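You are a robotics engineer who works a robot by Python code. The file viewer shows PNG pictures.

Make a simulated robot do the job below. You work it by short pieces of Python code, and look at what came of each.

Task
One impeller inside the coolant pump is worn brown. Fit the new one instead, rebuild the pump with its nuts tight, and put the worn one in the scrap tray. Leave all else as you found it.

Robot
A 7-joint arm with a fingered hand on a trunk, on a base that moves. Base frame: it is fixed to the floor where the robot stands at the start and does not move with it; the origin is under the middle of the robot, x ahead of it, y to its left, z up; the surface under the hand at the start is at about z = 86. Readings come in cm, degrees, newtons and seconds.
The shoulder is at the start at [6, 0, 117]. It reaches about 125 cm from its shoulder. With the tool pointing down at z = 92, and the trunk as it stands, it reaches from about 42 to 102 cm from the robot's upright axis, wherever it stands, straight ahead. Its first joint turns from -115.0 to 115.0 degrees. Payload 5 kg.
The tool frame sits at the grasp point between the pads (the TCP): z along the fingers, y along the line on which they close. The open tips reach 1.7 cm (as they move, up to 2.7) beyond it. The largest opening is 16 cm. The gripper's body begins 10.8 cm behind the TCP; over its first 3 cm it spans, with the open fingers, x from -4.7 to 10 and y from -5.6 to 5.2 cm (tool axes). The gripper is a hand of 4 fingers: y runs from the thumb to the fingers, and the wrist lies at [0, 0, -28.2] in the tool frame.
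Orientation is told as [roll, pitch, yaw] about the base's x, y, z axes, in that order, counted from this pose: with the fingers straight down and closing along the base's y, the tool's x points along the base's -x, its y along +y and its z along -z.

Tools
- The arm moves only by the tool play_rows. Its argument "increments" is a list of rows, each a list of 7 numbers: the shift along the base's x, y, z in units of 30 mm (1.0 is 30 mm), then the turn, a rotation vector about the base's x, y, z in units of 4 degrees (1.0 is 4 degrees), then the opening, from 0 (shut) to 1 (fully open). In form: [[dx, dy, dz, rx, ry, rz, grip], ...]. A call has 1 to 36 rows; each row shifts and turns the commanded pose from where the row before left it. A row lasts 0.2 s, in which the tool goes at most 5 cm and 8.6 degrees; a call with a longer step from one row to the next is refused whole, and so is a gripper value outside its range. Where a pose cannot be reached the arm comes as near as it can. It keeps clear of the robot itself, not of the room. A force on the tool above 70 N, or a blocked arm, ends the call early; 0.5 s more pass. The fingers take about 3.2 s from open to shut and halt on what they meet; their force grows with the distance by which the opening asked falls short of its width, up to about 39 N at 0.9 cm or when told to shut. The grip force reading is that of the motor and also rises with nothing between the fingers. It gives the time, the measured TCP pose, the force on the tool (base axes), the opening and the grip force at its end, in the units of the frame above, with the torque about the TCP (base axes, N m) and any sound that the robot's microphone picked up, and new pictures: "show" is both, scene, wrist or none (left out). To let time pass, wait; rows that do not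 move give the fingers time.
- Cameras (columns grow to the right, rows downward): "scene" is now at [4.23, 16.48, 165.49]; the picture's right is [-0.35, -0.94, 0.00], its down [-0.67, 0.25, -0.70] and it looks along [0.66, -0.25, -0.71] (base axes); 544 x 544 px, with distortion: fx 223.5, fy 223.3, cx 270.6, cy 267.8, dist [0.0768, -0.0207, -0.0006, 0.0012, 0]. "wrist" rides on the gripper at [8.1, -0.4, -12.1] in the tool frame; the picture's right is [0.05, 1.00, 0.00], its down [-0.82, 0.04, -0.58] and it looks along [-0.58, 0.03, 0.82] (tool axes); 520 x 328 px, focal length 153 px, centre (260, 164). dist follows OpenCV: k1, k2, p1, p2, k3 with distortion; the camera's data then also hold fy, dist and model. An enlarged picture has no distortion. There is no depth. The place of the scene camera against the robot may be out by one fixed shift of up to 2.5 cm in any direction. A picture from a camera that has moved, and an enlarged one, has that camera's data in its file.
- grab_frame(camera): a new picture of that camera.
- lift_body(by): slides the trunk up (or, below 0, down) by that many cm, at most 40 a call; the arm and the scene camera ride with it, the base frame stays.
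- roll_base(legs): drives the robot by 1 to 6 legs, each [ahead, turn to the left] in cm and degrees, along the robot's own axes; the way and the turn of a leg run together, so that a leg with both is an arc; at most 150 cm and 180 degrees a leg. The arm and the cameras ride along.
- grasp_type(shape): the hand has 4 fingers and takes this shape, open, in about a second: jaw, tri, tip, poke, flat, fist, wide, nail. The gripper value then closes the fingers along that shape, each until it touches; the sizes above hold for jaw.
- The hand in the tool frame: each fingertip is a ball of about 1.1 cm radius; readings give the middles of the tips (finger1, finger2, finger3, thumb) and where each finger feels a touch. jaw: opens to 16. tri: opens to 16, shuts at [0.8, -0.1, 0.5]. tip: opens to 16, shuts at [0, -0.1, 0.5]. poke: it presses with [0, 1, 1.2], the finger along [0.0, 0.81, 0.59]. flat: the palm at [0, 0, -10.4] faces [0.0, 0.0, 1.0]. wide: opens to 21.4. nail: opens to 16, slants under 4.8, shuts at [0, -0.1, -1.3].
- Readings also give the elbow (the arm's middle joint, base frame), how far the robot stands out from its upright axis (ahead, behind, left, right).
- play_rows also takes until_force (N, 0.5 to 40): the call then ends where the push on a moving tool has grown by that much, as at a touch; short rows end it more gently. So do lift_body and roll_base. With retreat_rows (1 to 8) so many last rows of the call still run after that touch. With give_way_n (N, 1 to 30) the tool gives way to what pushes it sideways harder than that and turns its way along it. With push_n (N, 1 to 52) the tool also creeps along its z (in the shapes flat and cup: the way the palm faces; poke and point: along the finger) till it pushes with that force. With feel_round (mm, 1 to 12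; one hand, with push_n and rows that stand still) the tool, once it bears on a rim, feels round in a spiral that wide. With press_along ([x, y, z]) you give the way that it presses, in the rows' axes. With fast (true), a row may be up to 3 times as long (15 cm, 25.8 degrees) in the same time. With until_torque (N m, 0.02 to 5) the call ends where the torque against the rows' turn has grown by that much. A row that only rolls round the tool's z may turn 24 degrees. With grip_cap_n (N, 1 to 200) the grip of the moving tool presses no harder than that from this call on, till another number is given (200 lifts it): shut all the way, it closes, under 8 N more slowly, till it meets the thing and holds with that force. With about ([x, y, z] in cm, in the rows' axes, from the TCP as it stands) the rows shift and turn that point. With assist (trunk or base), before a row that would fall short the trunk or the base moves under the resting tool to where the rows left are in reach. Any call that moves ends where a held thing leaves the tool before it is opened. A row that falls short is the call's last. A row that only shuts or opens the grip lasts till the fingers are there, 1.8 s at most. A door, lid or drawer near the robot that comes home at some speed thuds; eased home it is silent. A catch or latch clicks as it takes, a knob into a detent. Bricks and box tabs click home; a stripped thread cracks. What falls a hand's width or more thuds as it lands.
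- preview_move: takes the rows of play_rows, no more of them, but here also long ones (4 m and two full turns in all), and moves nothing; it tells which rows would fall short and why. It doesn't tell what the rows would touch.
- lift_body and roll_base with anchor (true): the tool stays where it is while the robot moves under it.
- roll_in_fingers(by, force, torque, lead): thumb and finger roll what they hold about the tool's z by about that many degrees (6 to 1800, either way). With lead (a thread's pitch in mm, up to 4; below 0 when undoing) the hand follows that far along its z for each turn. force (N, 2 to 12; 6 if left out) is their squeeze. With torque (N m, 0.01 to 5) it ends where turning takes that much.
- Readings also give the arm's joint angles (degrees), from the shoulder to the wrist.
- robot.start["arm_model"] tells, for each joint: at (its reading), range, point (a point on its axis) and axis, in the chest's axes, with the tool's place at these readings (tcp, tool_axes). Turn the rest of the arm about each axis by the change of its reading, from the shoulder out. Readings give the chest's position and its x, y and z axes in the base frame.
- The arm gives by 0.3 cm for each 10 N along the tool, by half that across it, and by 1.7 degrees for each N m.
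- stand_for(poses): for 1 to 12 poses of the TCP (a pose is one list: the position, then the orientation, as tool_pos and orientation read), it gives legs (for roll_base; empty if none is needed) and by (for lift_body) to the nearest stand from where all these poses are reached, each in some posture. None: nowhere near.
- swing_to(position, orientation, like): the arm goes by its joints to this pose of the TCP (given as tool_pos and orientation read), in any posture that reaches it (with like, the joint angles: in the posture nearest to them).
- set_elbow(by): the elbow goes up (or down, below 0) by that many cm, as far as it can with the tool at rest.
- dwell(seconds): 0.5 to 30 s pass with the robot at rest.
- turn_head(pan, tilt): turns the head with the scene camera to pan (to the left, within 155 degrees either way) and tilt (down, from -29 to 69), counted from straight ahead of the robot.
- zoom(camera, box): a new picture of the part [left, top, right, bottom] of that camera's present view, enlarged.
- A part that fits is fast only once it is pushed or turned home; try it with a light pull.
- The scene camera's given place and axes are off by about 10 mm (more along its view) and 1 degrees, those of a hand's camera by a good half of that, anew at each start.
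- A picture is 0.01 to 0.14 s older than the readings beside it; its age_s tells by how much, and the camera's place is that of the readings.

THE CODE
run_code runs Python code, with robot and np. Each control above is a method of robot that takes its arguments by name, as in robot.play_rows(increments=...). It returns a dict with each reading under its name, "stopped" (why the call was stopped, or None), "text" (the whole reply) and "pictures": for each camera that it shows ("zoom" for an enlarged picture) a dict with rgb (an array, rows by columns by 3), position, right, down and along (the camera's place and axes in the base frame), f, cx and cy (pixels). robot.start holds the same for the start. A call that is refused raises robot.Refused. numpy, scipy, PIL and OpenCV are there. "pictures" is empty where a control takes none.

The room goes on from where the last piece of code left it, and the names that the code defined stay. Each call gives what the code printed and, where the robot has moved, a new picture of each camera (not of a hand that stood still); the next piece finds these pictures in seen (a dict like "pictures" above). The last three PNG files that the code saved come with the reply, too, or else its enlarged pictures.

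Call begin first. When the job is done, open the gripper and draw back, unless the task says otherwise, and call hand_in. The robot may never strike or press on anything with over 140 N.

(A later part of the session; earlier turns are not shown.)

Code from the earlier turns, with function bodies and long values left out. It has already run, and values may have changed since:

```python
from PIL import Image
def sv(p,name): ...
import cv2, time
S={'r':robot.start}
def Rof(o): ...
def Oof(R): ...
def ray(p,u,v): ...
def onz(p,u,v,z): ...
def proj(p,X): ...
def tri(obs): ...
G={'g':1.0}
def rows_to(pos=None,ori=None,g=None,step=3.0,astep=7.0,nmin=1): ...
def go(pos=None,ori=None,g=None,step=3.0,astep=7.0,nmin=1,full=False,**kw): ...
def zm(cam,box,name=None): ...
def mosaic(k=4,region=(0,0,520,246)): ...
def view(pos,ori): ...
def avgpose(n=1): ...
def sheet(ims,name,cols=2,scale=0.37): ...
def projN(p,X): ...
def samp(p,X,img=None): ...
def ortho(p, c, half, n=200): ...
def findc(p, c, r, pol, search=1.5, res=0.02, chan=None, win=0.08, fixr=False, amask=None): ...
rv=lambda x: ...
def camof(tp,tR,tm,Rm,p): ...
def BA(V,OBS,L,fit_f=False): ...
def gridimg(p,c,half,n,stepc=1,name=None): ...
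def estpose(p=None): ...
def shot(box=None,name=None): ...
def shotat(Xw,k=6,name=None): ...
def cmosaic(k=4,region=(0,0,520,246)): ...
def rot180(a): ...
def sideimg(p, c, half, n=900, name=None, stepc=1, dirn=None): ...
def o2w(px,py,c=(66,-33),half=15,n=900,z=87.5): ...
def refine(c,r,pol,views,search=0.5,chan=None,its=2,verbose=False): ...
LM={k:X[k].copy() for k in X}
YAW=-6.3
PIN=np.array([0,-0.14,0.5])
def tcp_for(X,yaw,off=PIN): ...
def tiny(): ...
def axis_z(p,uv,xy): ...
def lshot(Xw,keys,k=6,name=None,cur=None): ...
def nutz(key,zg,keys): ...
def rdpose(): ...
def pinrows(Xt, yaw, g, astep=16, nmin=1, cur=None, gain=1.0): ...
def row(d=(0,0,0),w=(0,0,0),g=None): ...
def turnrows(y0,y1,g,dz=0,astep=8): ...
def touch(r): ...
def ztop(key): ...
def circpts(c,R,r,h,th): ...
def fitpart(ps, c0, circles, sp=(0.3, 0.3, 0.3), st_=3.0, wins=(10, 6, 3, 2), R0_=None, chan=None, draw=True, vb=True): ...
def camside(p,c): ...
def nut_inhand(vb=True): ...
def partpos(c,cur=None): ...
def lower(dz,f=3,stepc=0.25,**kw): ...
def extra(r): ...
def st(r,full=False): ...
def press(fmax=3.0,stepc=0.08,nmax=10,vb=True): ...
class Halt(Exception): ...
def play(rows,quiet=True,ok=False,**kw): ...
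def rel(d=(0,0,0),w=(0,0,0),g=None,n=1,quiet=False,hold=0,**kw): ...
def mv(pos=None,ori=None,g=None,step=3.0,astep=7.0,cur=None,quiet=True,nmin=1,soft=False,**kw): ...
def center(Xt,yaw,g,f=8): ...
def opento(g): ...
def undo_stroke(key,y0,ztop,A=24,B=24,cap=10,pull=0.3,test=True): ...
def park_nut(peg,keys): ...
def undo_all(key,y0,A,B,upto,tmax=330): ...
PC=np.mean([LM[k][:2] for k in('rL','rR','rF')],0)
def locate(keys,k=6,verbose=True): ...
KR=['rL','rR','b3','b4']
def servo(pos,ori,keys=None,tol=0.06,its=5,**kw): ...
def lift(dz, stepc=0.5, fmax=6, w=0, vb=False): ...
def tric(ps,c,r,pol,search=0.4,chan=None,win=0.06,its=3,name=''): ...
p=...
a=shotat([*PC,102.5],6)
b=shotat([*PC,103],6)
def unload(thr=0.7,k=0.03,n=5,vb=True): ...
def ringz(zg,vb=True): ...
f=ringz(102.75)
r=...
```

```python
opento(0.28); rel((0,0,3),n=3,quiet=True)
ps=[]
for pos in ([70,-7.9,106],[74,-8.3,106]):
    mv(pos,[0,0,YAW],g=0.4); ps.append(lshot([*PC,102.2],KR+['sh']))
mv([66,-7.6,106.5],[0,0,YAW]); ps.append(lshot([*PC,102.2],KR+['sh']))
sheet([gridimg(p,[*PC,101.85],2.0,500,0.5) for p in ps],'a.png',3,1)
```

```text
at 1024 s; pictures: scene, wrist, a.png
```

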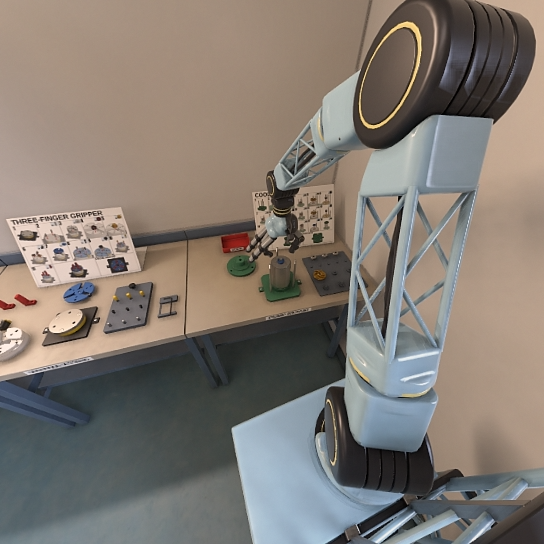

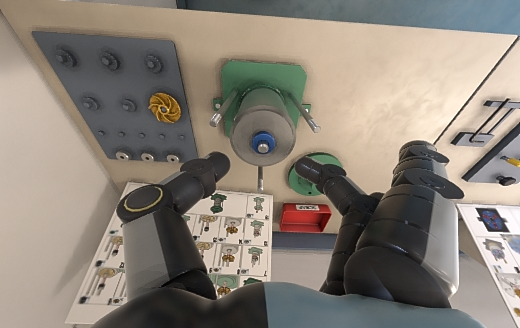

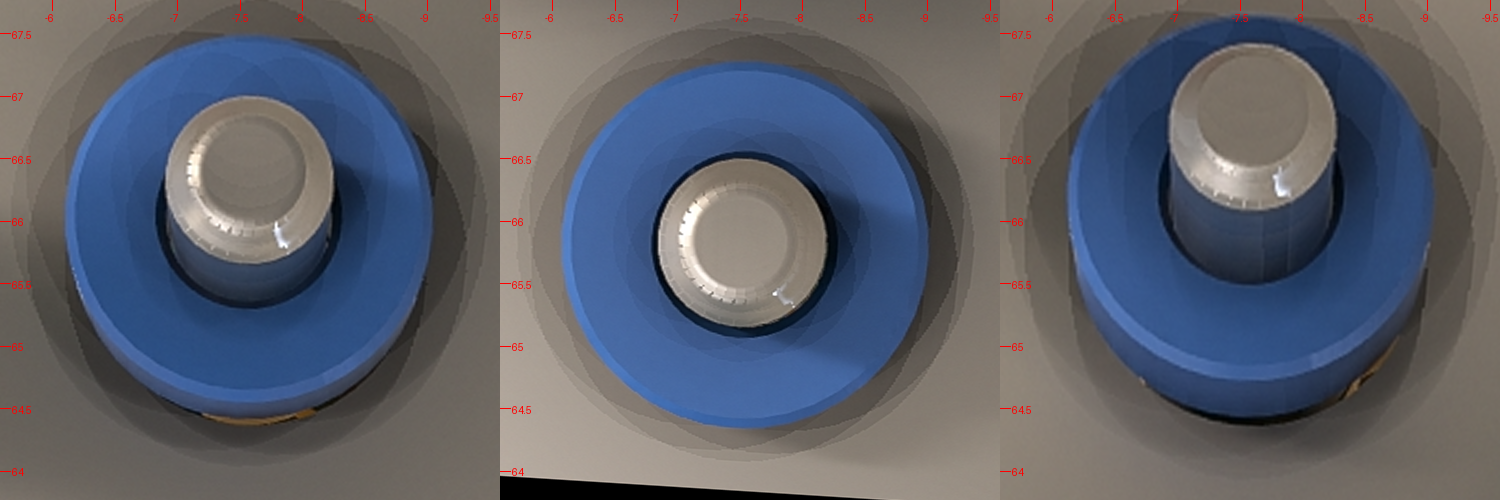

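```python
mv([65.8,-7.6,112],[0,0,YAW])
r=robot.grasp_type(shape='tip'); S['r']=r; G['g']=1
opento(0.63)
KR=['rL','rR','b3','b4','sh']
CX=np.array([65.72,-7.59])
T=tcp_for([*CX,100.85],YAW)
servo(T+[0,0,6],[0,0,YAW],tol=0.12)
mv(T,[0,0,YAW],step=0.6,until_force=4)
servo(T,[0,0,YAW],KR,tol=0.05)
print(touch(S['r']),S['r']['fingertips'])
a=shot([170,80,350,220])
r=play([row(g=0.44)]*4,grip_cap_n=20); st(r); print(touch(r),r['fingertips'])
unload()
b=shot([170,80,350,220])
sheet([a['rgb'],b['rgb']],'a.png',2,1)
```

```text
servo 1 err [0.04 0.1  0.02] [-0.02 -0.05  0.19] F [0.6, -1.1, -0.3]
servo 1 err [0.05 0.02 0.01] [ 0.08  0.02 -0.27] F [0.0, -0.1, 0.1]
[] [[2.99, 12.5, -1.48], [0.05, 6.08, 0.59], [-2.98, 12.49, -1.55], [0.06, -6.33, 0.4]]
pos [65.75, -7.48, 101.34] ori [0.0, -0.1, -5.9] F [0.55, 0.98, -0.02] M [0.01, 0.0, 0.03] gap 7.62 gf 20.1 
['touch: [-, [0.0, 3.92, 0.58], -, [0.08, -4.47, 0.43]]'] [[3.0, 9.87, 0.3], [-0.02, 4.68, 0.6], [-2.97, 9.77, 0.2], [-0.02, -5.42, 0.43]]
   unload [65.79, -7.31, 101.3] [0.71, 1.82, 0.05]
   unload [65.57, -7.34, 101.28] [-0.05, 0.06, 0.41]
at 1036 s; pictures: scene, wrist, a.png
```

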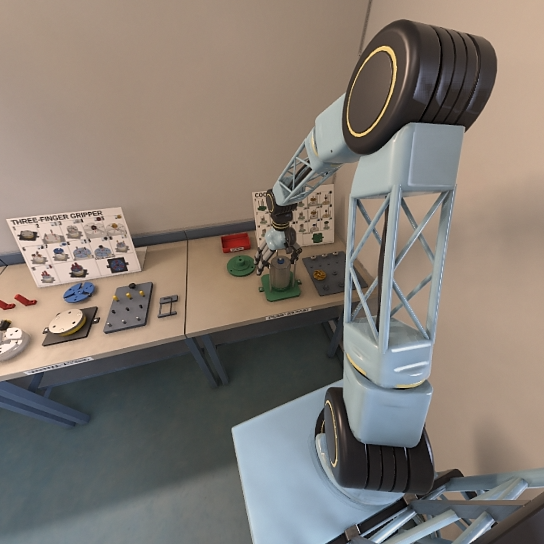

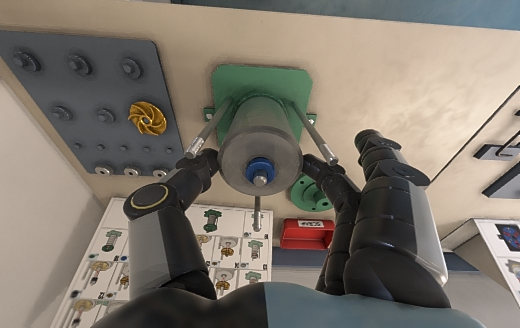

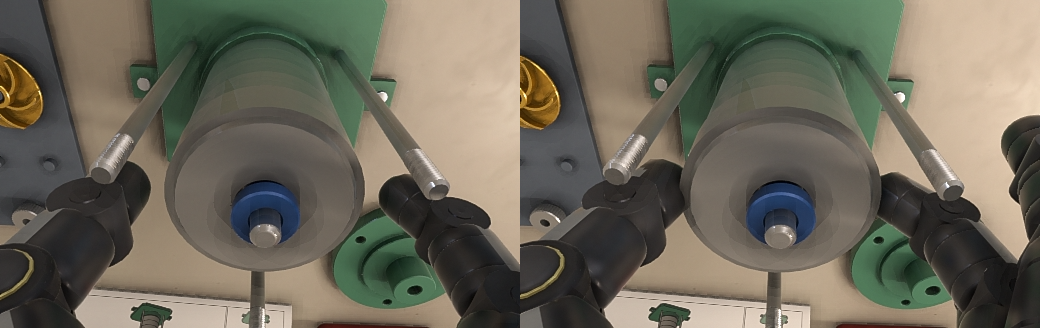

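```python
r=lift(1.2,stepc=0.3,fmax=4,w=2); a=shot([190,100,330,200])
r=lift(2.1,stepc=0.3,fmax=4,w=2); st(r); b=shot([190,100,330,200])
sheet([a['rgb'],b['rgb']],'a.png',2,1)
```

```text
[[0.2, -0.2, -2.2], [0.0, 0.1, -2.8], [0.1, -0.3, -2.7], [-0.2, -0.1, -2.8]]
[[-0.3, 0.3, -2.8], [-0.1, 0.5, -3.2], [0.1, -0.4, -3.0], [0.4, 0.0, -3.1], [0.2, 0.2, -3.0], [-0.0, 0.1, -2.9], [-0.0, -0.0, -3.1]]
pos [65.65, -7.46, 104.69] ori [0.0, -0.1, -6.0] F [-0.02, -0.04, -3.1] M [0.02, 0.03, -0.03] gap 9.0 gf 20.4
at 1047 s; pictures: scene, wrist, a.png
```

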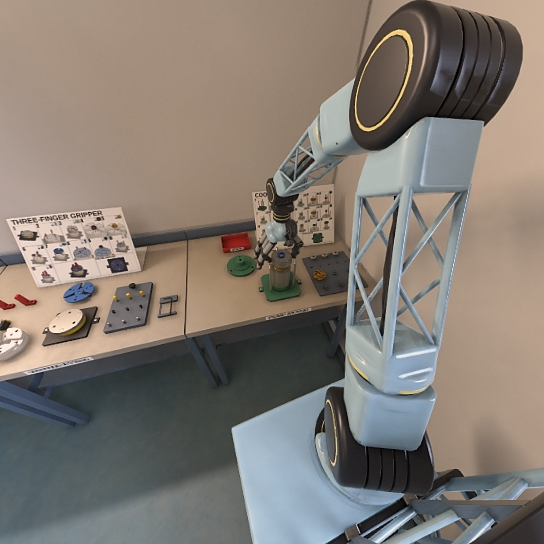

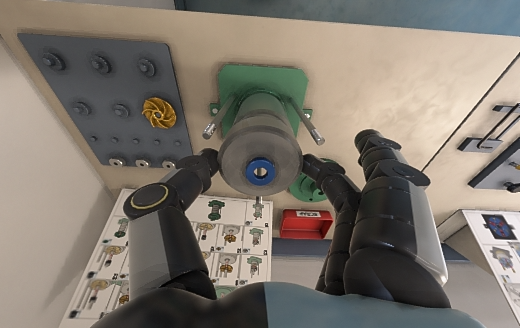

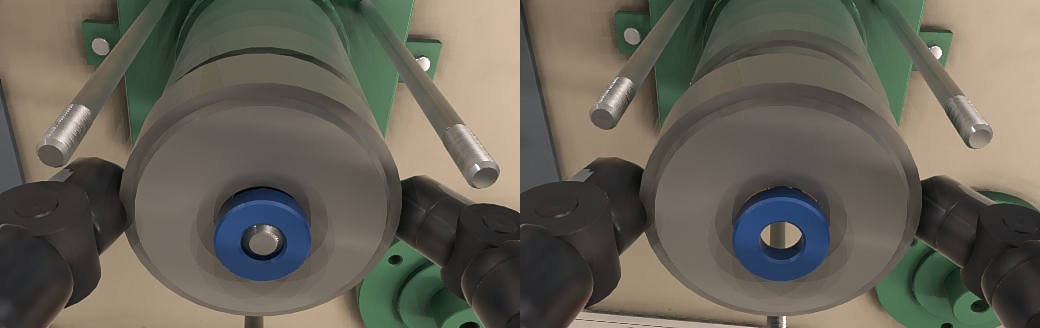

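```python
lift(4,stepc=1.0,fmax=4,w=3)
mv([71.5,13,109.5],[0,0,YAW],step=1.0)
mv([71.5,13,90.5],[0,0,YAW],step=1.0,until_force=5)
a=shot([190,100,330,200])
r=lower(3,f=2,stepc=0.25)
r=press(0.5,stepc=0.1,nmax=12)
CAS={5:dict(tp=estpose()[0],tR=estpose()[1])}; print(CAS[5]['tp'],touch(r))
b=shot([190,100,330,200])
sheet([a['rgb'],b['rgb']],'a.png',2,1)
```

```text
[[-0.2, -0.0, -2.8], [-0.0, 0.2, -2.8], [0.2, -0.1, -3.0], [-0.2, 0.2, -2.7]]
pos [71.48, 12.95, 88.13] ori [-0.1, 0.1, -6.5] F [-0.1, -0.5, -2.3] M [0.03, 0.01, 0.0] gap 8.97 gf 19.9 STOP stopped in row 11: the force on the tool changed by as much 
   z [71.51, 13.0, 88.21] [0.57, 0.02, -0.58]
   z [71.49, 12.95, 88.18] [0.27, 0.86, -0.62]
   z [71.37, 12.94, 88.05] [-0.52, 0.1, 2.56]
[71.37886683 12.96742003 88.06926852] ['touch: [-, [-0.02, 3.94, 0.65], -, [0.21, -4.42, 0.43]]']
at 1070 s; pictures: scene, wrist, a.png
```

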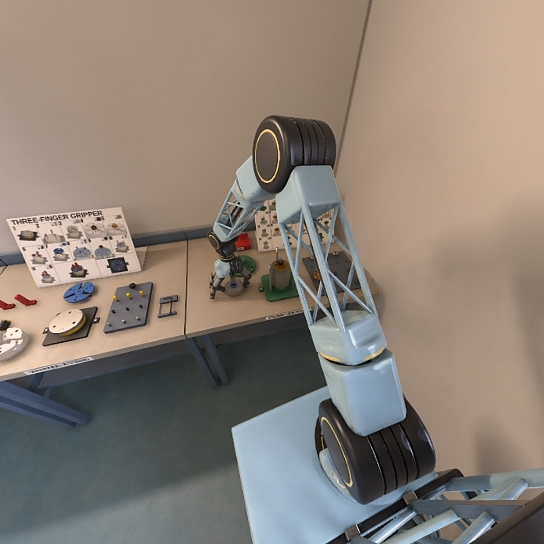

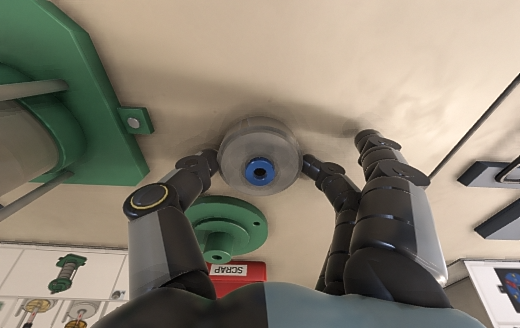

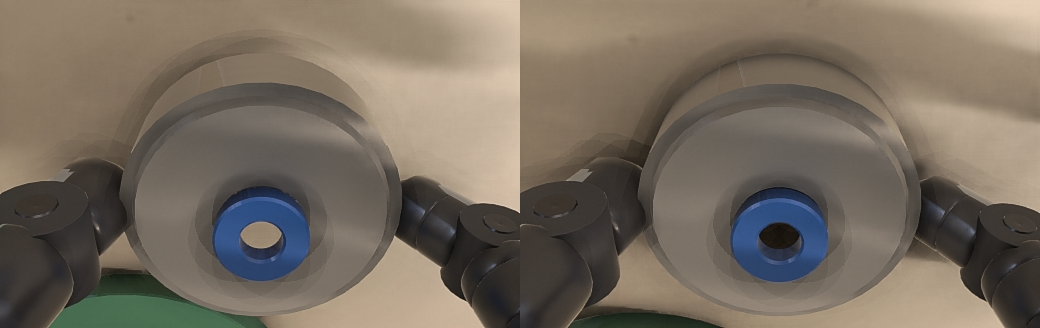

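```python
rel((0,0,0.08),quiet=True); opento(0.63); rel((0,0,4),n=4,until_force=5,quiet=True); mv([69,8,110],[0,0,YAW])
def survey(zc,poss=([67,-7.6,108],[59,-7,107],[65,-15,108]),k=4):
    out=[]
    for pos in poss:
        mv(pos,[0,0,YAW]); out.append(lshot([*PC,zc],KR+['b1'],k=k))
    return out
TOPV=survey(101)
sheet([p['rgb'] for p in TOPV]+[cv2.resize(sideimg(TOPV[1],[*PC,101],3.5,600,None,0.5),(328,328))],'a.png',2,1)
sideimg(TOPV[1],[*PC,101],3.5,700,'b.png',0.5)
```

```text
at 1080 s; pictures: scene, wrist, a.png, b.png
```

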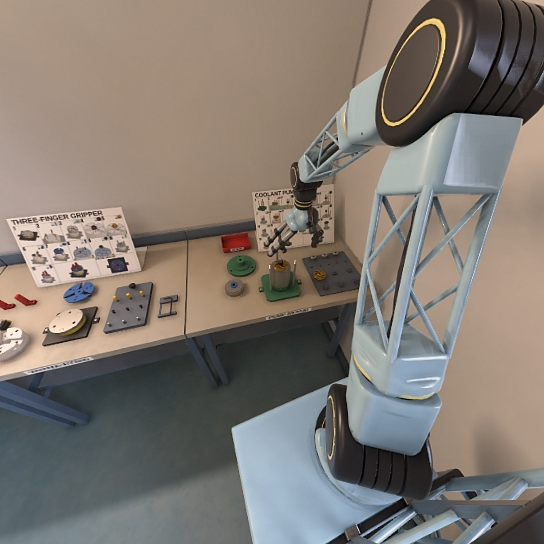

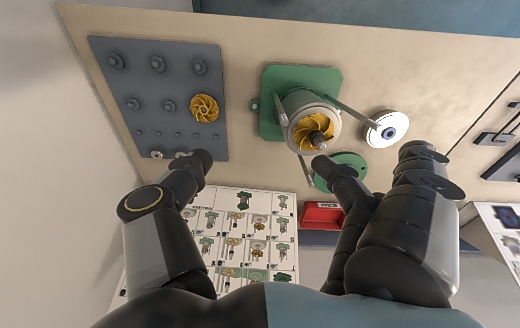

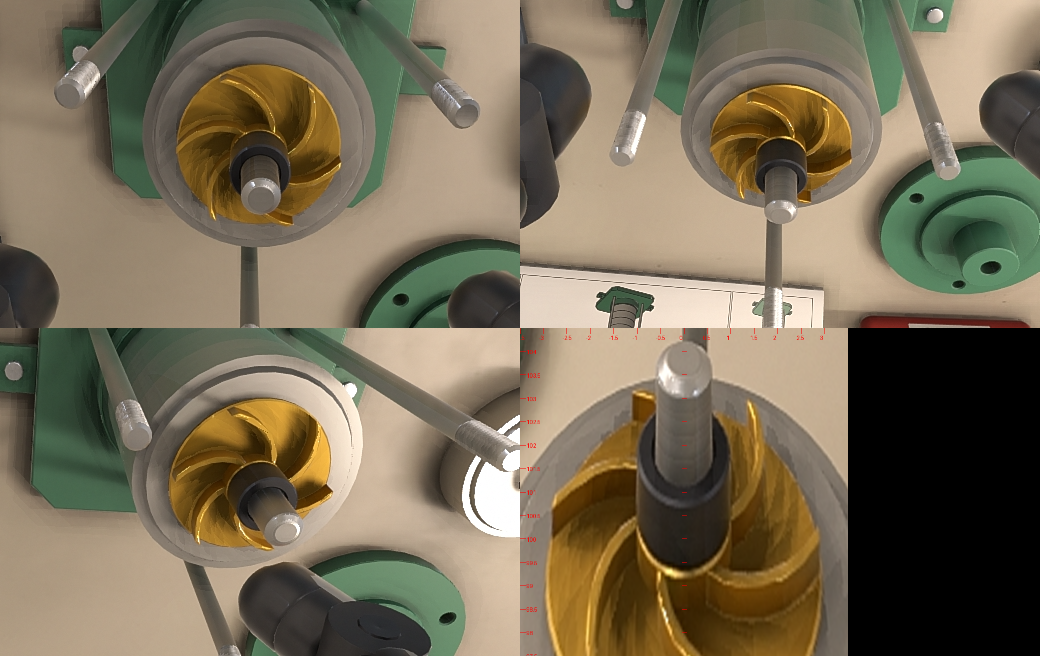

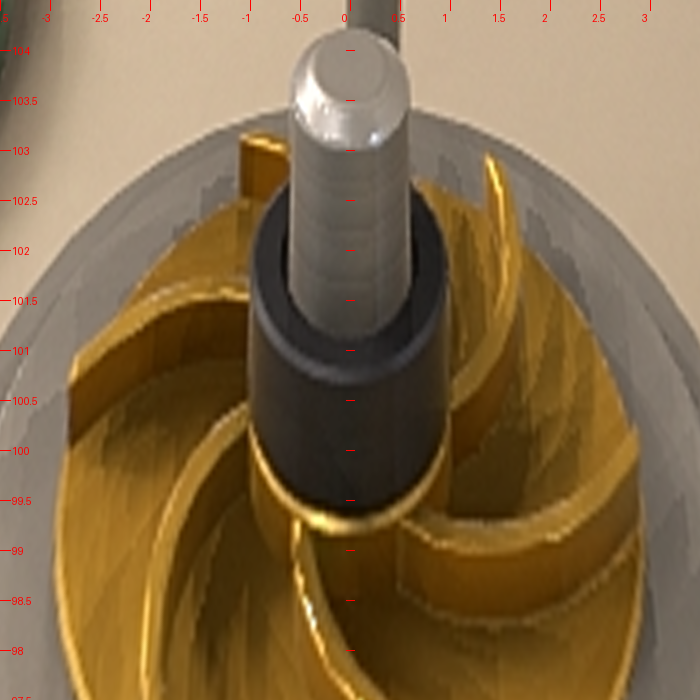

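```python
tric(TOPV,[*PC,101.9],0.95,0,search=0.15,name='sleeve top')
tric(TOPV,[*PC,99.7],2.9,-1,search=0.2,chan=[1,0,-1],name='disc')
tric(TOPV,[*PC,99.2],4.2,0,search=0.2,name='shoulder')
tric(TOPV,[*PC,103.9],0.39,0,search=0.15,name='shaft')
sheet([gridimg(TOPV[0],[*PC,100.35],4.5,500,1),gridimg(TOPV[1],[*PC,100.35],4.5,500,1),gridimg(TOPV[2],[*PC,100.35],4.5,500,1)],'a.png',3,1)
```

```text
sleeve top [ 65.765  -7.572 101.949] r [np.float64(0.938), np.float64(0.941), np.float64(0.966)] rms [np.float64(0.005), np.float64(0.005), np.float64(0.008)] [0.01, 0.01, 0.01]
disc [65.778 -7.583 99.666] r [np.float64(2.899), np.float64(2.907), np.float64(2.904)] rms [np.float64(0.005), np.float64(0.005), np.float64(0.005)] [0.01, 0.01, 0.01]
shoulder [65.776 -7.573 99.161] r [np.float64(4.192), np.float64(4.194), np.float64(4.206)] rms [np.float64(0.005), np.float64(0.005), np.float64(0.005)] [0.01, 0.01, 0.01]
shaft [ 65.708  -7.587 103.915] r [np.float64(0.394), np.float64(0.387), np.float64(0.369)] rms [np.float64(0.001), np.float64(0.006), np.float64(0.007)] [0.01, 0.01, 0.01]
at 1080 s; pictures: a.png
```

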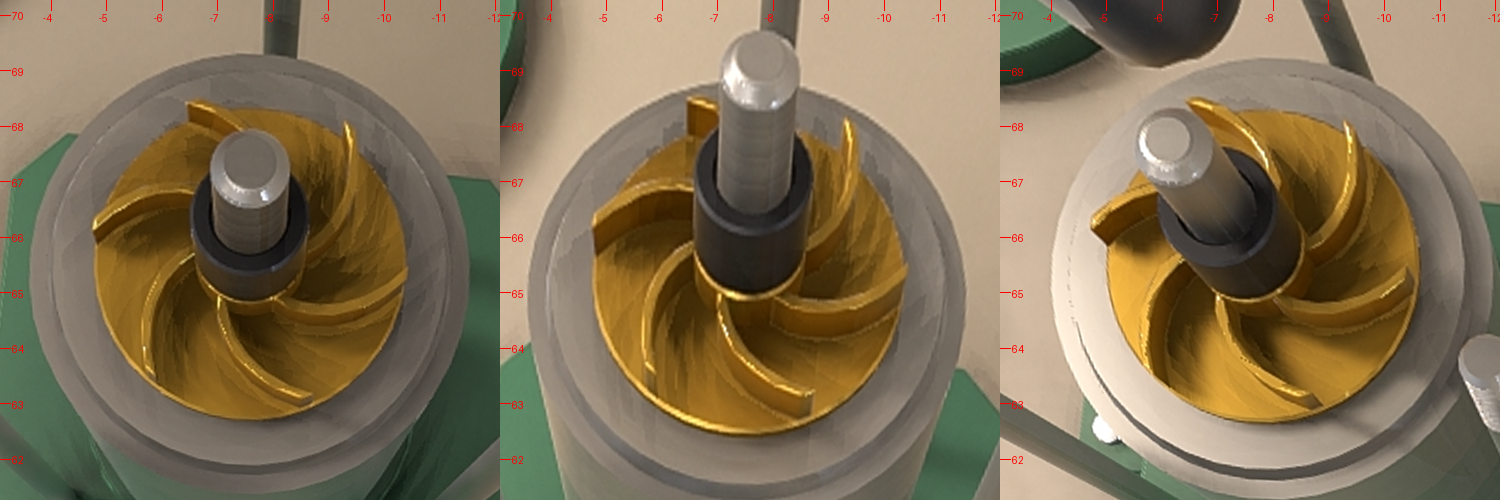

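```python
AX=np.array([65.765,-7.578]); LM['sh']=np.array([65.73,-7.585,103.91])
def approach(Xp,yaw,g,keys,above=5,stop=0.5,off=PIN,tol=0.05):
    T=tcp_for(Xp,yaw,off)
    mv(T+[0,0,above],[0,0,yaw],g=g); opento(g); servo(T+[0,0,above-0.5],[0,0,yaw],tol=0.12)
    mv(T+[0,0,stop],[0,0,yaw],step=0.6,until_force=3)
    return servo(T+[0,0,stop],[0,0,yaw],keys,tol=tol,until_force=4)
def feel(zmin,fmax=1.2,stepc=0.1,xy=None,yaw=None,off=PIN):
    # small steps down till a touch or till the pinch centre is at zmin
    for i in range(25):
        tp,tR=estpose(); X=tp+tR@off
        if X[2]<=zmin+0.03: break
        e=np.zeros(2) if xy is None else 0.4*(np.array(xy)-X[:2])
        r=rel((e[0],e[1],-min(stepc,X[2]-zmin+0.02)),hold=2,quiet=True)
        if r['mean force'][2]>fmax: break
    tp,tR=estpose(); print('pinch at',(tp+tR@off).round(2),S['r'].get('mean force'),touch(S['r']))
approach([*AX,101.5],YAW,0.19,KR,stop=0.6)
feel(101.2,xy=AX)
b=shotat([*PC,101.5],6,'a.png')
```

```text
servo 4 err [-0.03  0.14 -0.02] [0.11 0.08 0.07] F [0.1, 0.3, -0.2]
servo 2 err [ 0.01 -0.03 -0.05] [ 0.02 -0.18 -0.15] F [-0.1, 0.2, -0.3]
pinch at [ 65.72  -7.58 101.77] [0.41, 0.0, 1.62] ['touch: [-, [-0.18, 2.42, 1.77], -, -]']
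at 1091 s; pictures: scene, wrist, a.png
```

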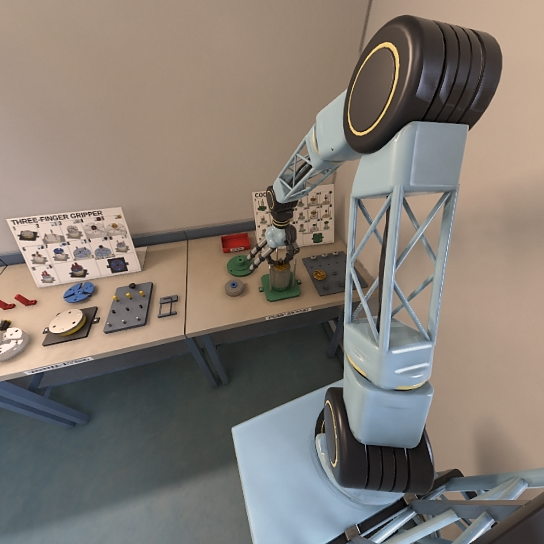

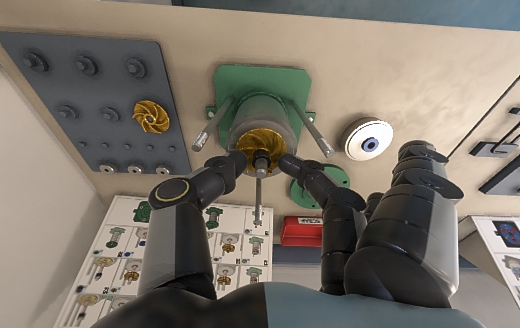

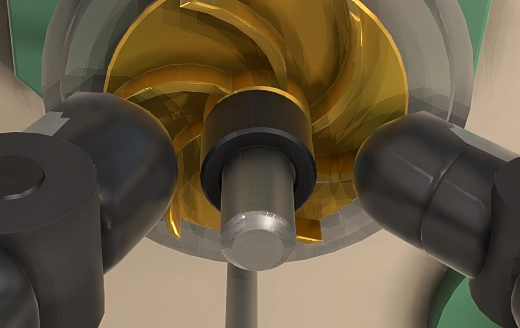

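```python
rel((0,0,0.15),quiet=True); opento(0.145); print(S['r']['fingertips'],touch(S['r']))
feel(101.2,xy=AX,fmax=2.5); print(S['r']['fingertips'])
b=shotat([*PC,101.5],6,'a.png')
```

```text
[[3.01, 11.29, -0.56], [0.0, 1.66, 0.42], [-2.98, 11.5, -0.68], [0.02, -2.31, 0.31]] ['touch: [-, [0.02, 0.82, 0.52], -, [0.02, -1.15, 0.47]]']
pinch at [ 65.75  -7.59 101.83] [-0.49, -0.89, 2.63] ['touch: [-, -, -, [-0.22, -1.72, 1.01]]']
[[2.98, 11.13, -0.32], [0.04, 1.89, 0.48], [-3.01, 11.05, -0.34], [-0.02, -2.28, 0.43]]
at 1094 s; pictures: scene, wrist, a.png
```

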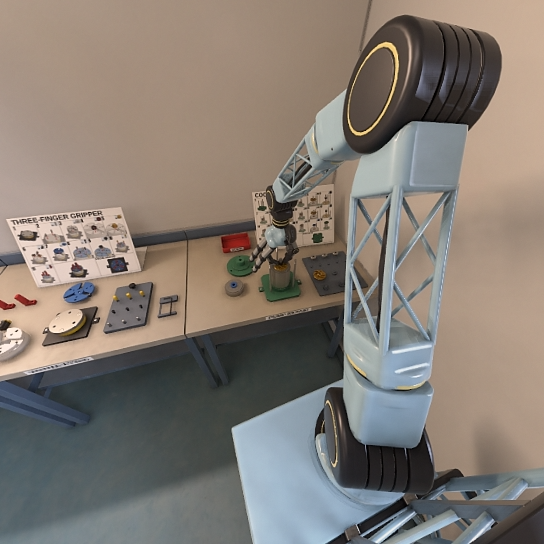

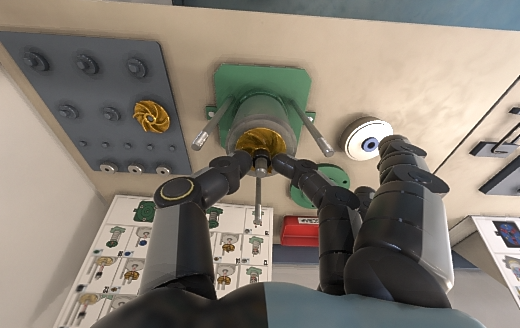

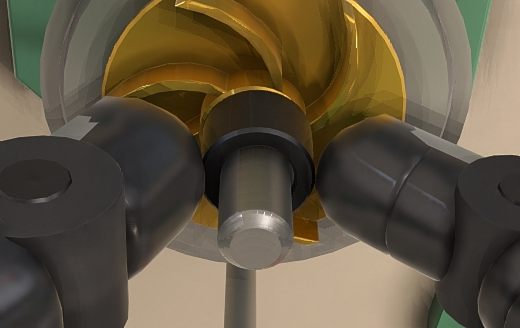

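```python
def sleeve_fit(c,p,sp=(0.1,0.1,0.3),vb=True,onshaft=False):
    a=camside(p,c)
    cs=[(0.92,0,0,[(a-55,a+55)]),(1.0,-0.08,0,[(a-55,a+55)]),(1.0,-1.33,0,[(a-55,a+55)])]
    cs+=[(0.7,0,0,[(a-70,a+70)])] if onshaft else [(0.7,0,0,None),(0.98,-0.06,0,[(a+130,a+230)])]
    return fitpart(p,c,cs,sp=sp,st_=4,wins=(10,6,3,2),vb=vb)
opento(0.19)
tp,tR=estpose(); X=tp+tR@PIN; rel((*(AX-X[:2]),0.0),quiet=True); feel(101.5,xy=AX,fmax=0.8,stepc=0.05)
r=play([row(g=0.07)]*4,grip_cap_n=6); st(r); print(touch(r),r['fingertips'])
for i in range(4):
    r=rel((0,0,0.25),hold=3,quiet=True); r=unload(vb=False); print(r['tool_pos'],r['mean force'],r['finger_gap'],touch(r))
p=lshot([*PC,102.5],KR); f=sleeve_fit(np.array([*AX,p['tp'][2]-0.4]),p,onshaft=True); print(p['tp'])
Image.fromarray(f['im'][0]).save('a.png')
```

```text
pinch at [ 65.78  -7.62 101.81] [-0.02, -0.14, 1.33] ['touch: [-, [-0.06, 2.48, 1.92], -, -]']
pos [65.84, -7.39, 102.19] ori [-0.1, 0.2, -6.1] F [-0.22, -0.88, 1.47] M [-0.08, 0.01, -0.02] gap 2.06 gf 6.5 
['touch: [-, [0.11, 1.0, 0.68], -, [0.13, -2.92, 1.94]]'] [[2.99, 11.03, -0.27], [0.04, 1.79, 0.61], [-3.08, 11.3, -0.55], [0.0, -2.63, 0.56]]
pos [65.94, -7.44, 102.25] ori [0.0, 0.2, -6.1] F [0.28, -1.72, -2.48] M [-0.09, 0.03, -0.02] gap 2.02 gf 5.7 STOP stopped in row 3: the held thing left the tool; the commande
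Traceback (most recent call last):
  File "code60", line 11, in <module>
    r=rel((0,0,0.25),hold=3,quiet=True); r=unload(vb=False); print(r['tool_pos'],r['mean force'],r['finger_gap'],touch(r))
  File "code36", line 9, in rel
    if r['stopped'] and 'as much as was asked' not in r['stopped'] and 'amount asked' not in r['stopped']: raise Halt(r['stopped'])
                                                                                                           ^^^^^^^^^^^^^^^^^^^^^^^^
Halt: stopped in row 3: the held thing left the tool; the commanded pose is now the measured one
at 1099 s; pictures: scene, wrist
```

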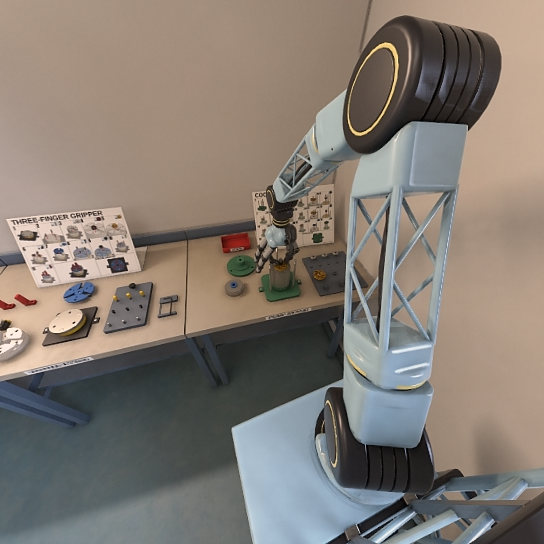

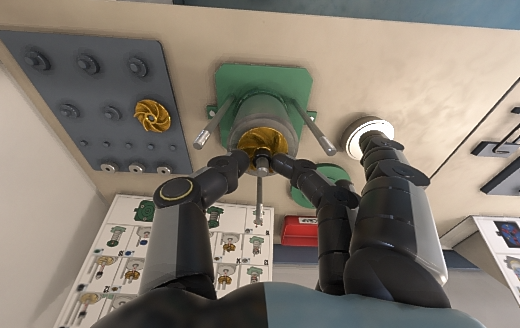

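```python
r=rel(hold=3); print(touch(r),r['fingertips'])
a=shotat([*PC,101.5],6)
opento(0.19); r=rel(hold=2); print(touch(r),r['fingertips']); locate(KR)
b=shotat([*PC,101.5],6)
sheet([a['rgb'],b['rgb']],'a.png',2,1)
```

```text
pos [65.94, -7.44, 102.25] ori [0.0, 0.2, -6.1] F [0.06, -1.96, -0.5] M [-0.04, 0.01, 0.0] gap 2.02 gf 5.7 
['touch: [-, [0.09, 0.87, 0.6], -, [0.14, -2.93, 1.86]]'] [[3.09, 9.36, 0.51], [0.04, 1.79, 0.61], [-2.97, 9.46, 0.38], [0.0, -2.63, 0.56]]
pos [65.94, -7.45, 102.3] ori [-0.1, 0.2, -6.1] F [0.12, -0.09, 0.19] M [0.02, 0.0, -0.02] gap 2.96 gf 0.1 
['touch: [-, [-0.14, 2.34, 1.91], -, -]'] [[3.06, 12.5, -1.48], [-0.03, 2.65, 0.7], [-3.06, 12.39, -1.51], [0.07, -2.78, 0.36]]
loc [ 65.856  -7.48  102.365] [-0.04  0.18 -6.13] corr [-0.04  0.02  0.04] ['rL', 'rR', 'b3', 'b4'] res 0.2
at 1105 s; pictures: scene, wrist, a.png
```

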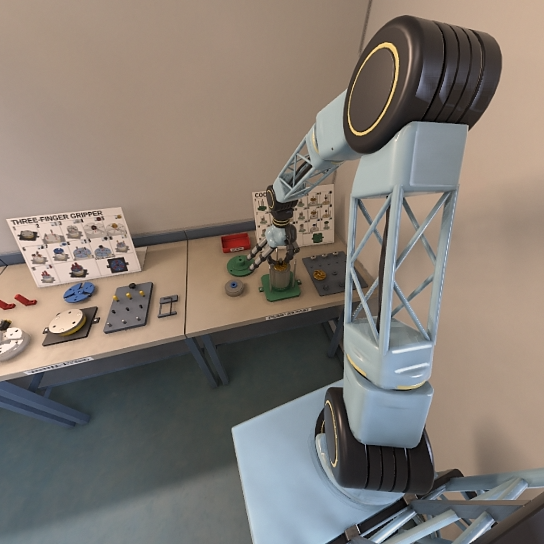

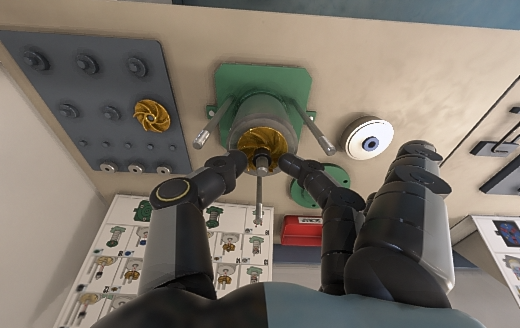

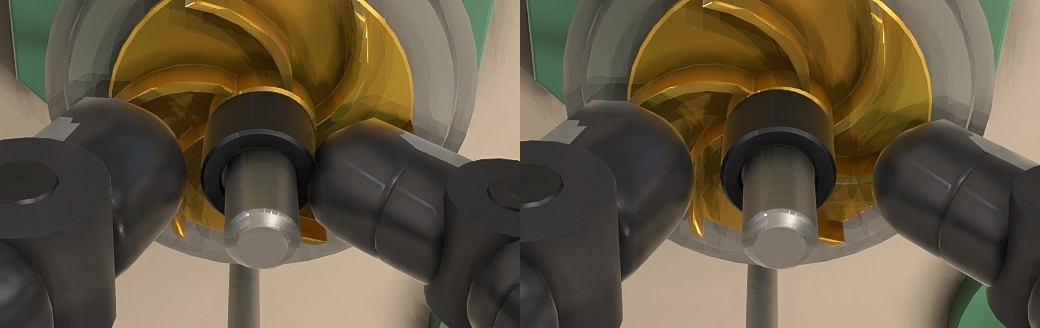

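```python
rel((-0.06,0.03,0.25),quiet=True); opento(0.165); print(S['r']['fingertips'],touch(S['r']))
feel(101.5,xy=AX,fmax=0.8,stepc=0.07)
r=play([row(g=0.07)]*4,grip_cap_n=6); st(r); print(touch(r),r['fingertips'])
def tryrel(*a,**k):
    try: return rel(*a,**k)
    except Halt as e:
        if 'held thing left' in str(e): return S['r']
        raise
for i in range(4):
    r=tryrel((0,0,0.25),hold=3,quiet=True); r=unload(vb=False); print(r['tool_pos'],r['mean force'],r['finger_gap'],touch(r))
p=lshot([*PC,102.5],KR); f=sleeve_fit(np.array([*AX,p['tp'][2]-0.4]),p,onshaft=True); print(p['tp'])
Image.fromarray(f['im'][0]).save('a.png')
```

```text
[[2.96, 11.93, -1.1], [-0.01, 2.44, 0.71], [-2.95, 12.49, -1.49], [0.03, -2.62, 0.47]] []
pinch at [ 65.79  -7.52 101.93] [0.25, 0.65, 1.66] ['touch: [-, [-0.06, 2.13, 1.9], -, [0.02, -2.87, 1.89]]']
pos [65.82, -7.37, 102.43] ori [-0.2, 0.2, -6.1] F [-0.13, -1.37, 1.15] M [-0.04, -0.02, -0.05] gap 1.77 gf 6.1 
['touch: [-, [0.09, 0.85, 0.61], -, [0.01, -1.38, 0.69]]'] [[2.92, 10.59, -0.1], [-0.05, 1.74, 0.56], [-2.94, 10.95, -0.29], [0.11, -2.22, 0.41]]
[65.74, -7.55, 102.67] [0.08, 0.24, -0.19] 1.75 ['touch: [-, [0.13, 0.93, 0.64], -, [0.0, -1.09, 0.52]]']
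[65.76, -7.58, 102.69] [0.02, 0.04, -0.5] 1.75 ['touch: [-, [0.07, 0.92, 0.55], -, [0.02, -1.1, 0.47]]']
[65.87, -7.42, 103.17] [-0.17, 0.38, -0.2] 1.75 ['touch: [-, [0.1, 0.89, 0.62], -, [0.04, -1.04, 0.49]]']
[65.89, -7.45, 103.34] [-0.13, -0.41, -0.11] 1.75 ['touch: [-, [0.09, 0.84, 0.67], -, [0.01, -1.06, 0.47]]']
fit [ 65.771  -7.557 102.923] tilt [0.1 1.3] med px 0.25 [(27, 28), (28, 28), (28, 28), (28, 35)]
[ 65.84358686  -7.43872483 103.28789102]
at 1116 s; pictures: scene, wrist, a.png
```

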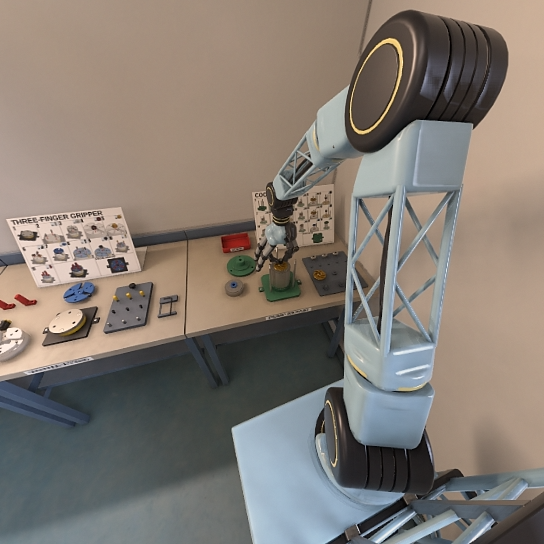

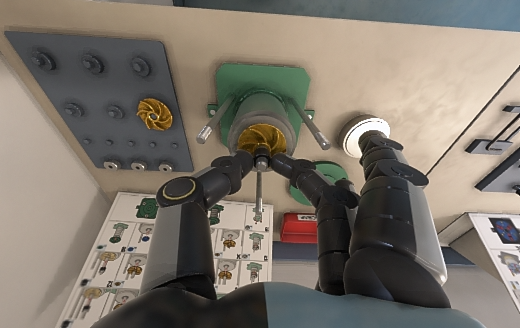

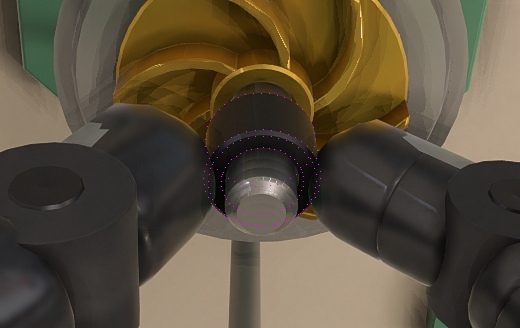

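```python
r=robot.dwell(seconds=10); S['r']=r; print(touch(r),r['finger_gap'])
p=lshot([*PC,102.5],KR); f=sleeve_fit(np.array([*AX,p['tp'][2]-0.4]),p,onshaft=True); zt=p['tp'][2]-f['c'][2]; print('top below tcp',zt)
def sleeve_inhand(vb=True,z0=0.37):
    p=shot(); Xn=p['tp']+p['tR']@np.array([0,-0.1,z0]); p=shotat(Xn,6)
    f=sleeve_fit(Xn,p,sp=(0.15,0.15,0.15),vb=False)
    c=p['tR'].T@(f['c']-p['tp']); ax=p['tR'].T@f['ax']
    if vb: print('sleeve top in tool',c.round(2),'tilt',np.degrees(ax[:2]).round(1),round(f['med'],2))
    return c,ax,f['im'][0]
def lift_small(n,stepc=0.3):
    out=[]
    for i in range(n):
        r=rel((0,0,stepc),hold=3,quiet=True); r=unload(vb=False); out.append((r['tool_pos'][2],r['mean force'],r['finger_gap']))
    print(out); print(touch(r))
if zt<0.46:
    lift_small(9); rel((0,0,2),n=4,quiet=True)
    c,ax,a=sleeve_inhand(); Image.fromarray(a).save('a.png')
```

```text
['touch: [-, [0.04, 0.92, 0.61], -, [-0.01, -1.09, 0.5]]'] 1.74
fit [ 65.771  -7.563 102.927] tilt [0.2 0.9] med px 0.23 [(26, 28), (28, 28), (28, 28), (29, 35)]
top below tcp 0.35919478355239676
[(103.62, [0.05, 0.01, -0.53], 1.74), (104.02, [-0.2, -0.5, -0.39], 1.73), (104.22, [-0.19, -0.24, -0.29], 1.73), (104.5, [-0.59, -0.35, -0.01], 1.73), (104.85, [-0.12, -0.4, 0.07], 1.73), (105.18, [0.18, -0.26, -0.23], 1.73), (105.44, [-0.22, -0.4, -0.59], 1.73), (105.69, [-0.08, -0.21, -0.05], 1.54), (106.06, [-0.31, 0.26, -0.14], 1.47)]
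['touch: [-, [0.15, 0.99, 0.63], -, [-0.04, -1.0, 0.59]]']
sleeve top in tool [ 0.04 -0.03  0.52] tilt [-0.3  2.5] 0.46
at 1138 s; pictures: scene, wrist, a.png
```

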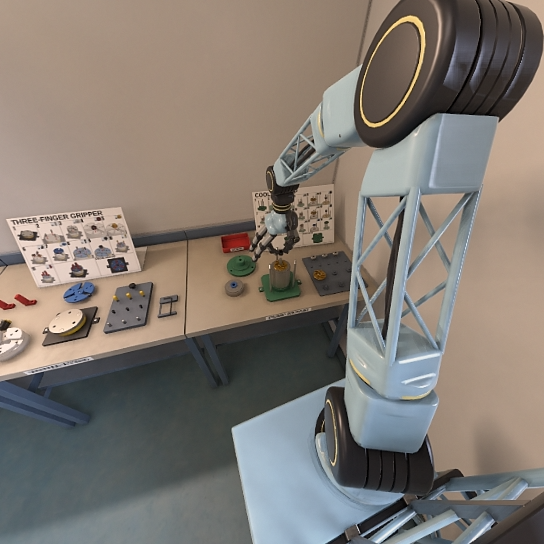

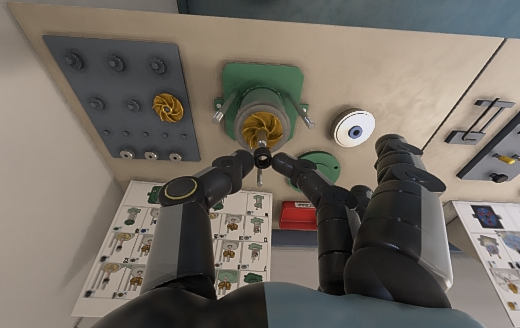

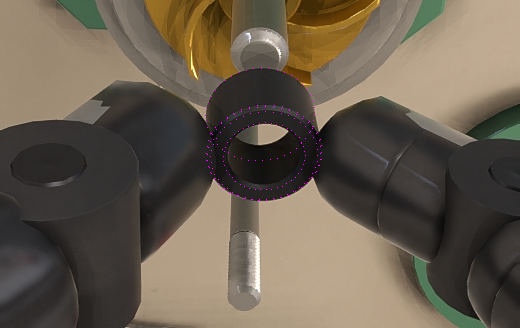

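```python
ims=[a]
for i in range(2):
    r=robot.dwell(seconds=6); S['r']=r; print(touch(r),r['finger_gap'],r['grip_force'],r['fingertips'])
    c,ax,b=sleeve_inhand(z0=0.45); ims.append(b)
sheet(ims,'a.png',3,1)
```

```text
['touch: [-, [0.19, 1.03, 0.72], -, [0.0, -1.0, 0.64]]'] 1.47 2.4 [[3.01, 10.97, -0.41], [0.08, 1.77, 0.69], [-2.97, 11.01, -0.42], [0.0, -2.09, 0.39]]
sleeve top in tool [ 0.03 -0.04  0.54] tilt [-0.4  2.3] 0.46
['touch: [-, [0.19, 1.05, 0.69], -, [-0.04, -1.03, 0.62]]'] 1.47 2.7 [[3.01, 10.97, -0.41], [0.08, 1.77, 0.69], [-2.97, 11.01, -0.42], [0.0, -2.09, 0.39]]
sleeve top in tool [ 0.03 -0.04  0.53] tilt [-0.4  2.3] 0.46
at 1150 s; pictures: scene, wrist, a.png
```

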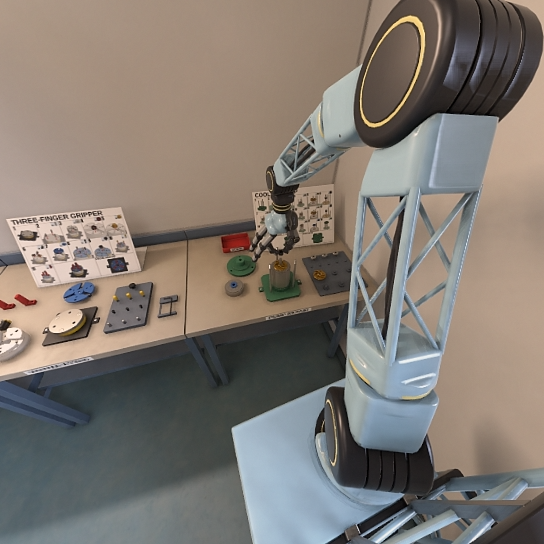

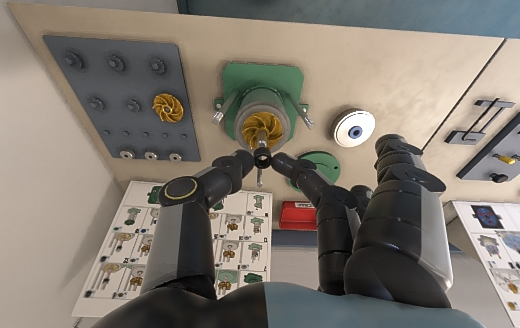

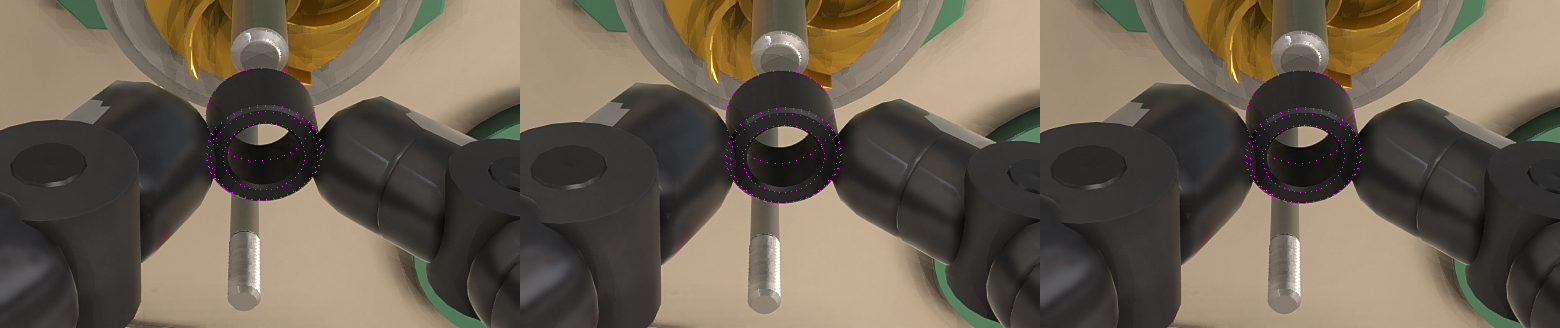

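```python
YD=YAW+45
def set_on_peg(peg,yaw,inhand,h,keys,hover=0.35,zseat=87.38,ztop=88.18):
    c,ax,a=inhand()
    cb=c-h*ax
    T=tcp_for([*LM[peg][:2],ztop+hover],yaw,cb)
    mv(T+[0,0,0.4],[0,0,yaw],step=0.8,until_force=3)
    cur=servo(T,[0,0,yaw],keys,tol=0.06,its=5)
    feel(zseat-0.1,fmax=0.7,stepc=0.15,xy=LM[peg][:2],off=cb)
    cur=locate(keys); c,ax,b=inhand(); bot=partpos(c-h*ax,cur); print('underside',bot.round(2),'peg',LM[peg].round(2))
    return bot,b
rel((0,0,0.7),n=2,quiet=True)
mv([58,-24,108.7],[0,0,YD],step=0.8,astep=3)
mv(tcp_for(LM['b3']+[0,0,5],YD),[0,0,YD],step=1.0,until_force=5)
bot,b=set_on_peg('b3',YD,lambda:sleeve_inhand(z0=0.5),1.4,['b4','b5','b1','b2'])
Image.fromarray(b).save('a.png')
```

```text
sleeve top in tool [ 0.02 -0.1   0.55] tilt [-0.4 -1. ] 0.31
servo 4 err [ 0.05  0.03 -0.01] [ 0.05 -0.03  0.  ] F [0.6, -0.2, -0.4]
pinch at [ 57.14 -26.25  87.29] [0.18, 0.22, 0.65] ['touch: [-, [0.16, 0.92, 0.55], -, [0.0, -1.01, 0.6]]']
loc [ 57.222 -26.193  89.294] [-3.000e-02  9.000e-02  3.868e+01] corr [ 0.1  -0.02  0.05] ['b4', 'b5', 'b1'] res 0.9
sleeve top in tool [ 0.18 -0.07  0.37] tilt [-7.5 -0.9] 0.64
underside [ 56.96 -26.46  87.54] peg [ 57.16 -26.26  88.18]
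at 1171 s; pictures: scene, wrist, a.png
```

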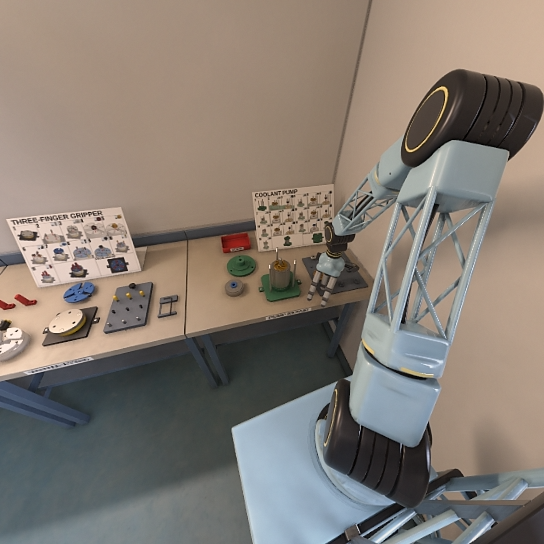

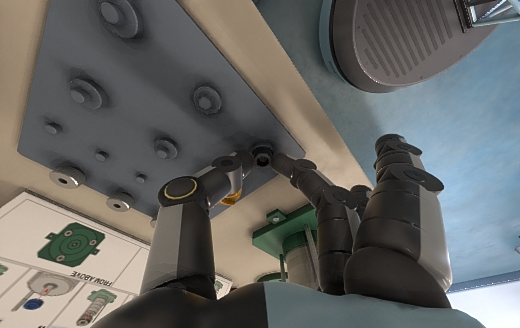

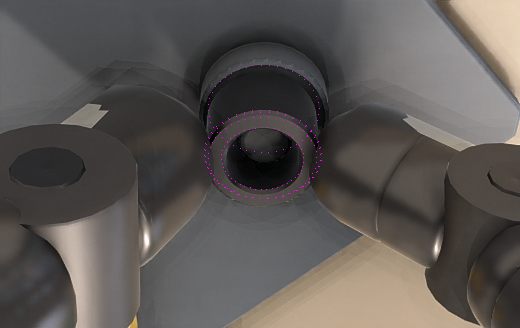

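```python
opento(0.19); rel((0,0,3),n=5,quiet=True,until_force=4)
a=shotat(LM['b3'],6)
mv([58,-24,109],[0,0,YD]); mv([65,-10,110],[0,0,YAW],g=0.45)
approach([*AX,100.6],YAW,0.445,KR,above=6,stop=0.8)
print(S['r']['fingertips'])
feel(100.1,xy=AX,fmax=0.8,stepc=0.12)
b=shotat([*PC,100.5],4)
sheet([a['rgb'],b['rgb']],'a.png',2,1)
```

```text
open: gap 2.77
servo 1 err [-0.06 -0.05 -0.07] [ 0.04 -0.2  -0.01] F [0.9, -0.1, 0.9]
servo 2 err [ 0.02 -0.04  0.04] [-0.01  0.17 -0.01] F [-0.3, -1.1, 1.0]
[[2.98, 12.49, -1.54], [-0.05, 4.59, 0.6], [-3.02, 12.43, -1.58], [-0.01, -4.91, 0.35]]
pinch at [ 65.73  -7.61 100.14] [0.02, 0.3, 0.85] ['touch: [-, [-0.01, 4.05, 1.48], -, [-0.03, -4.28, 1.42]]']
at 1193 s; pictures: scene, wrist, a.png
```

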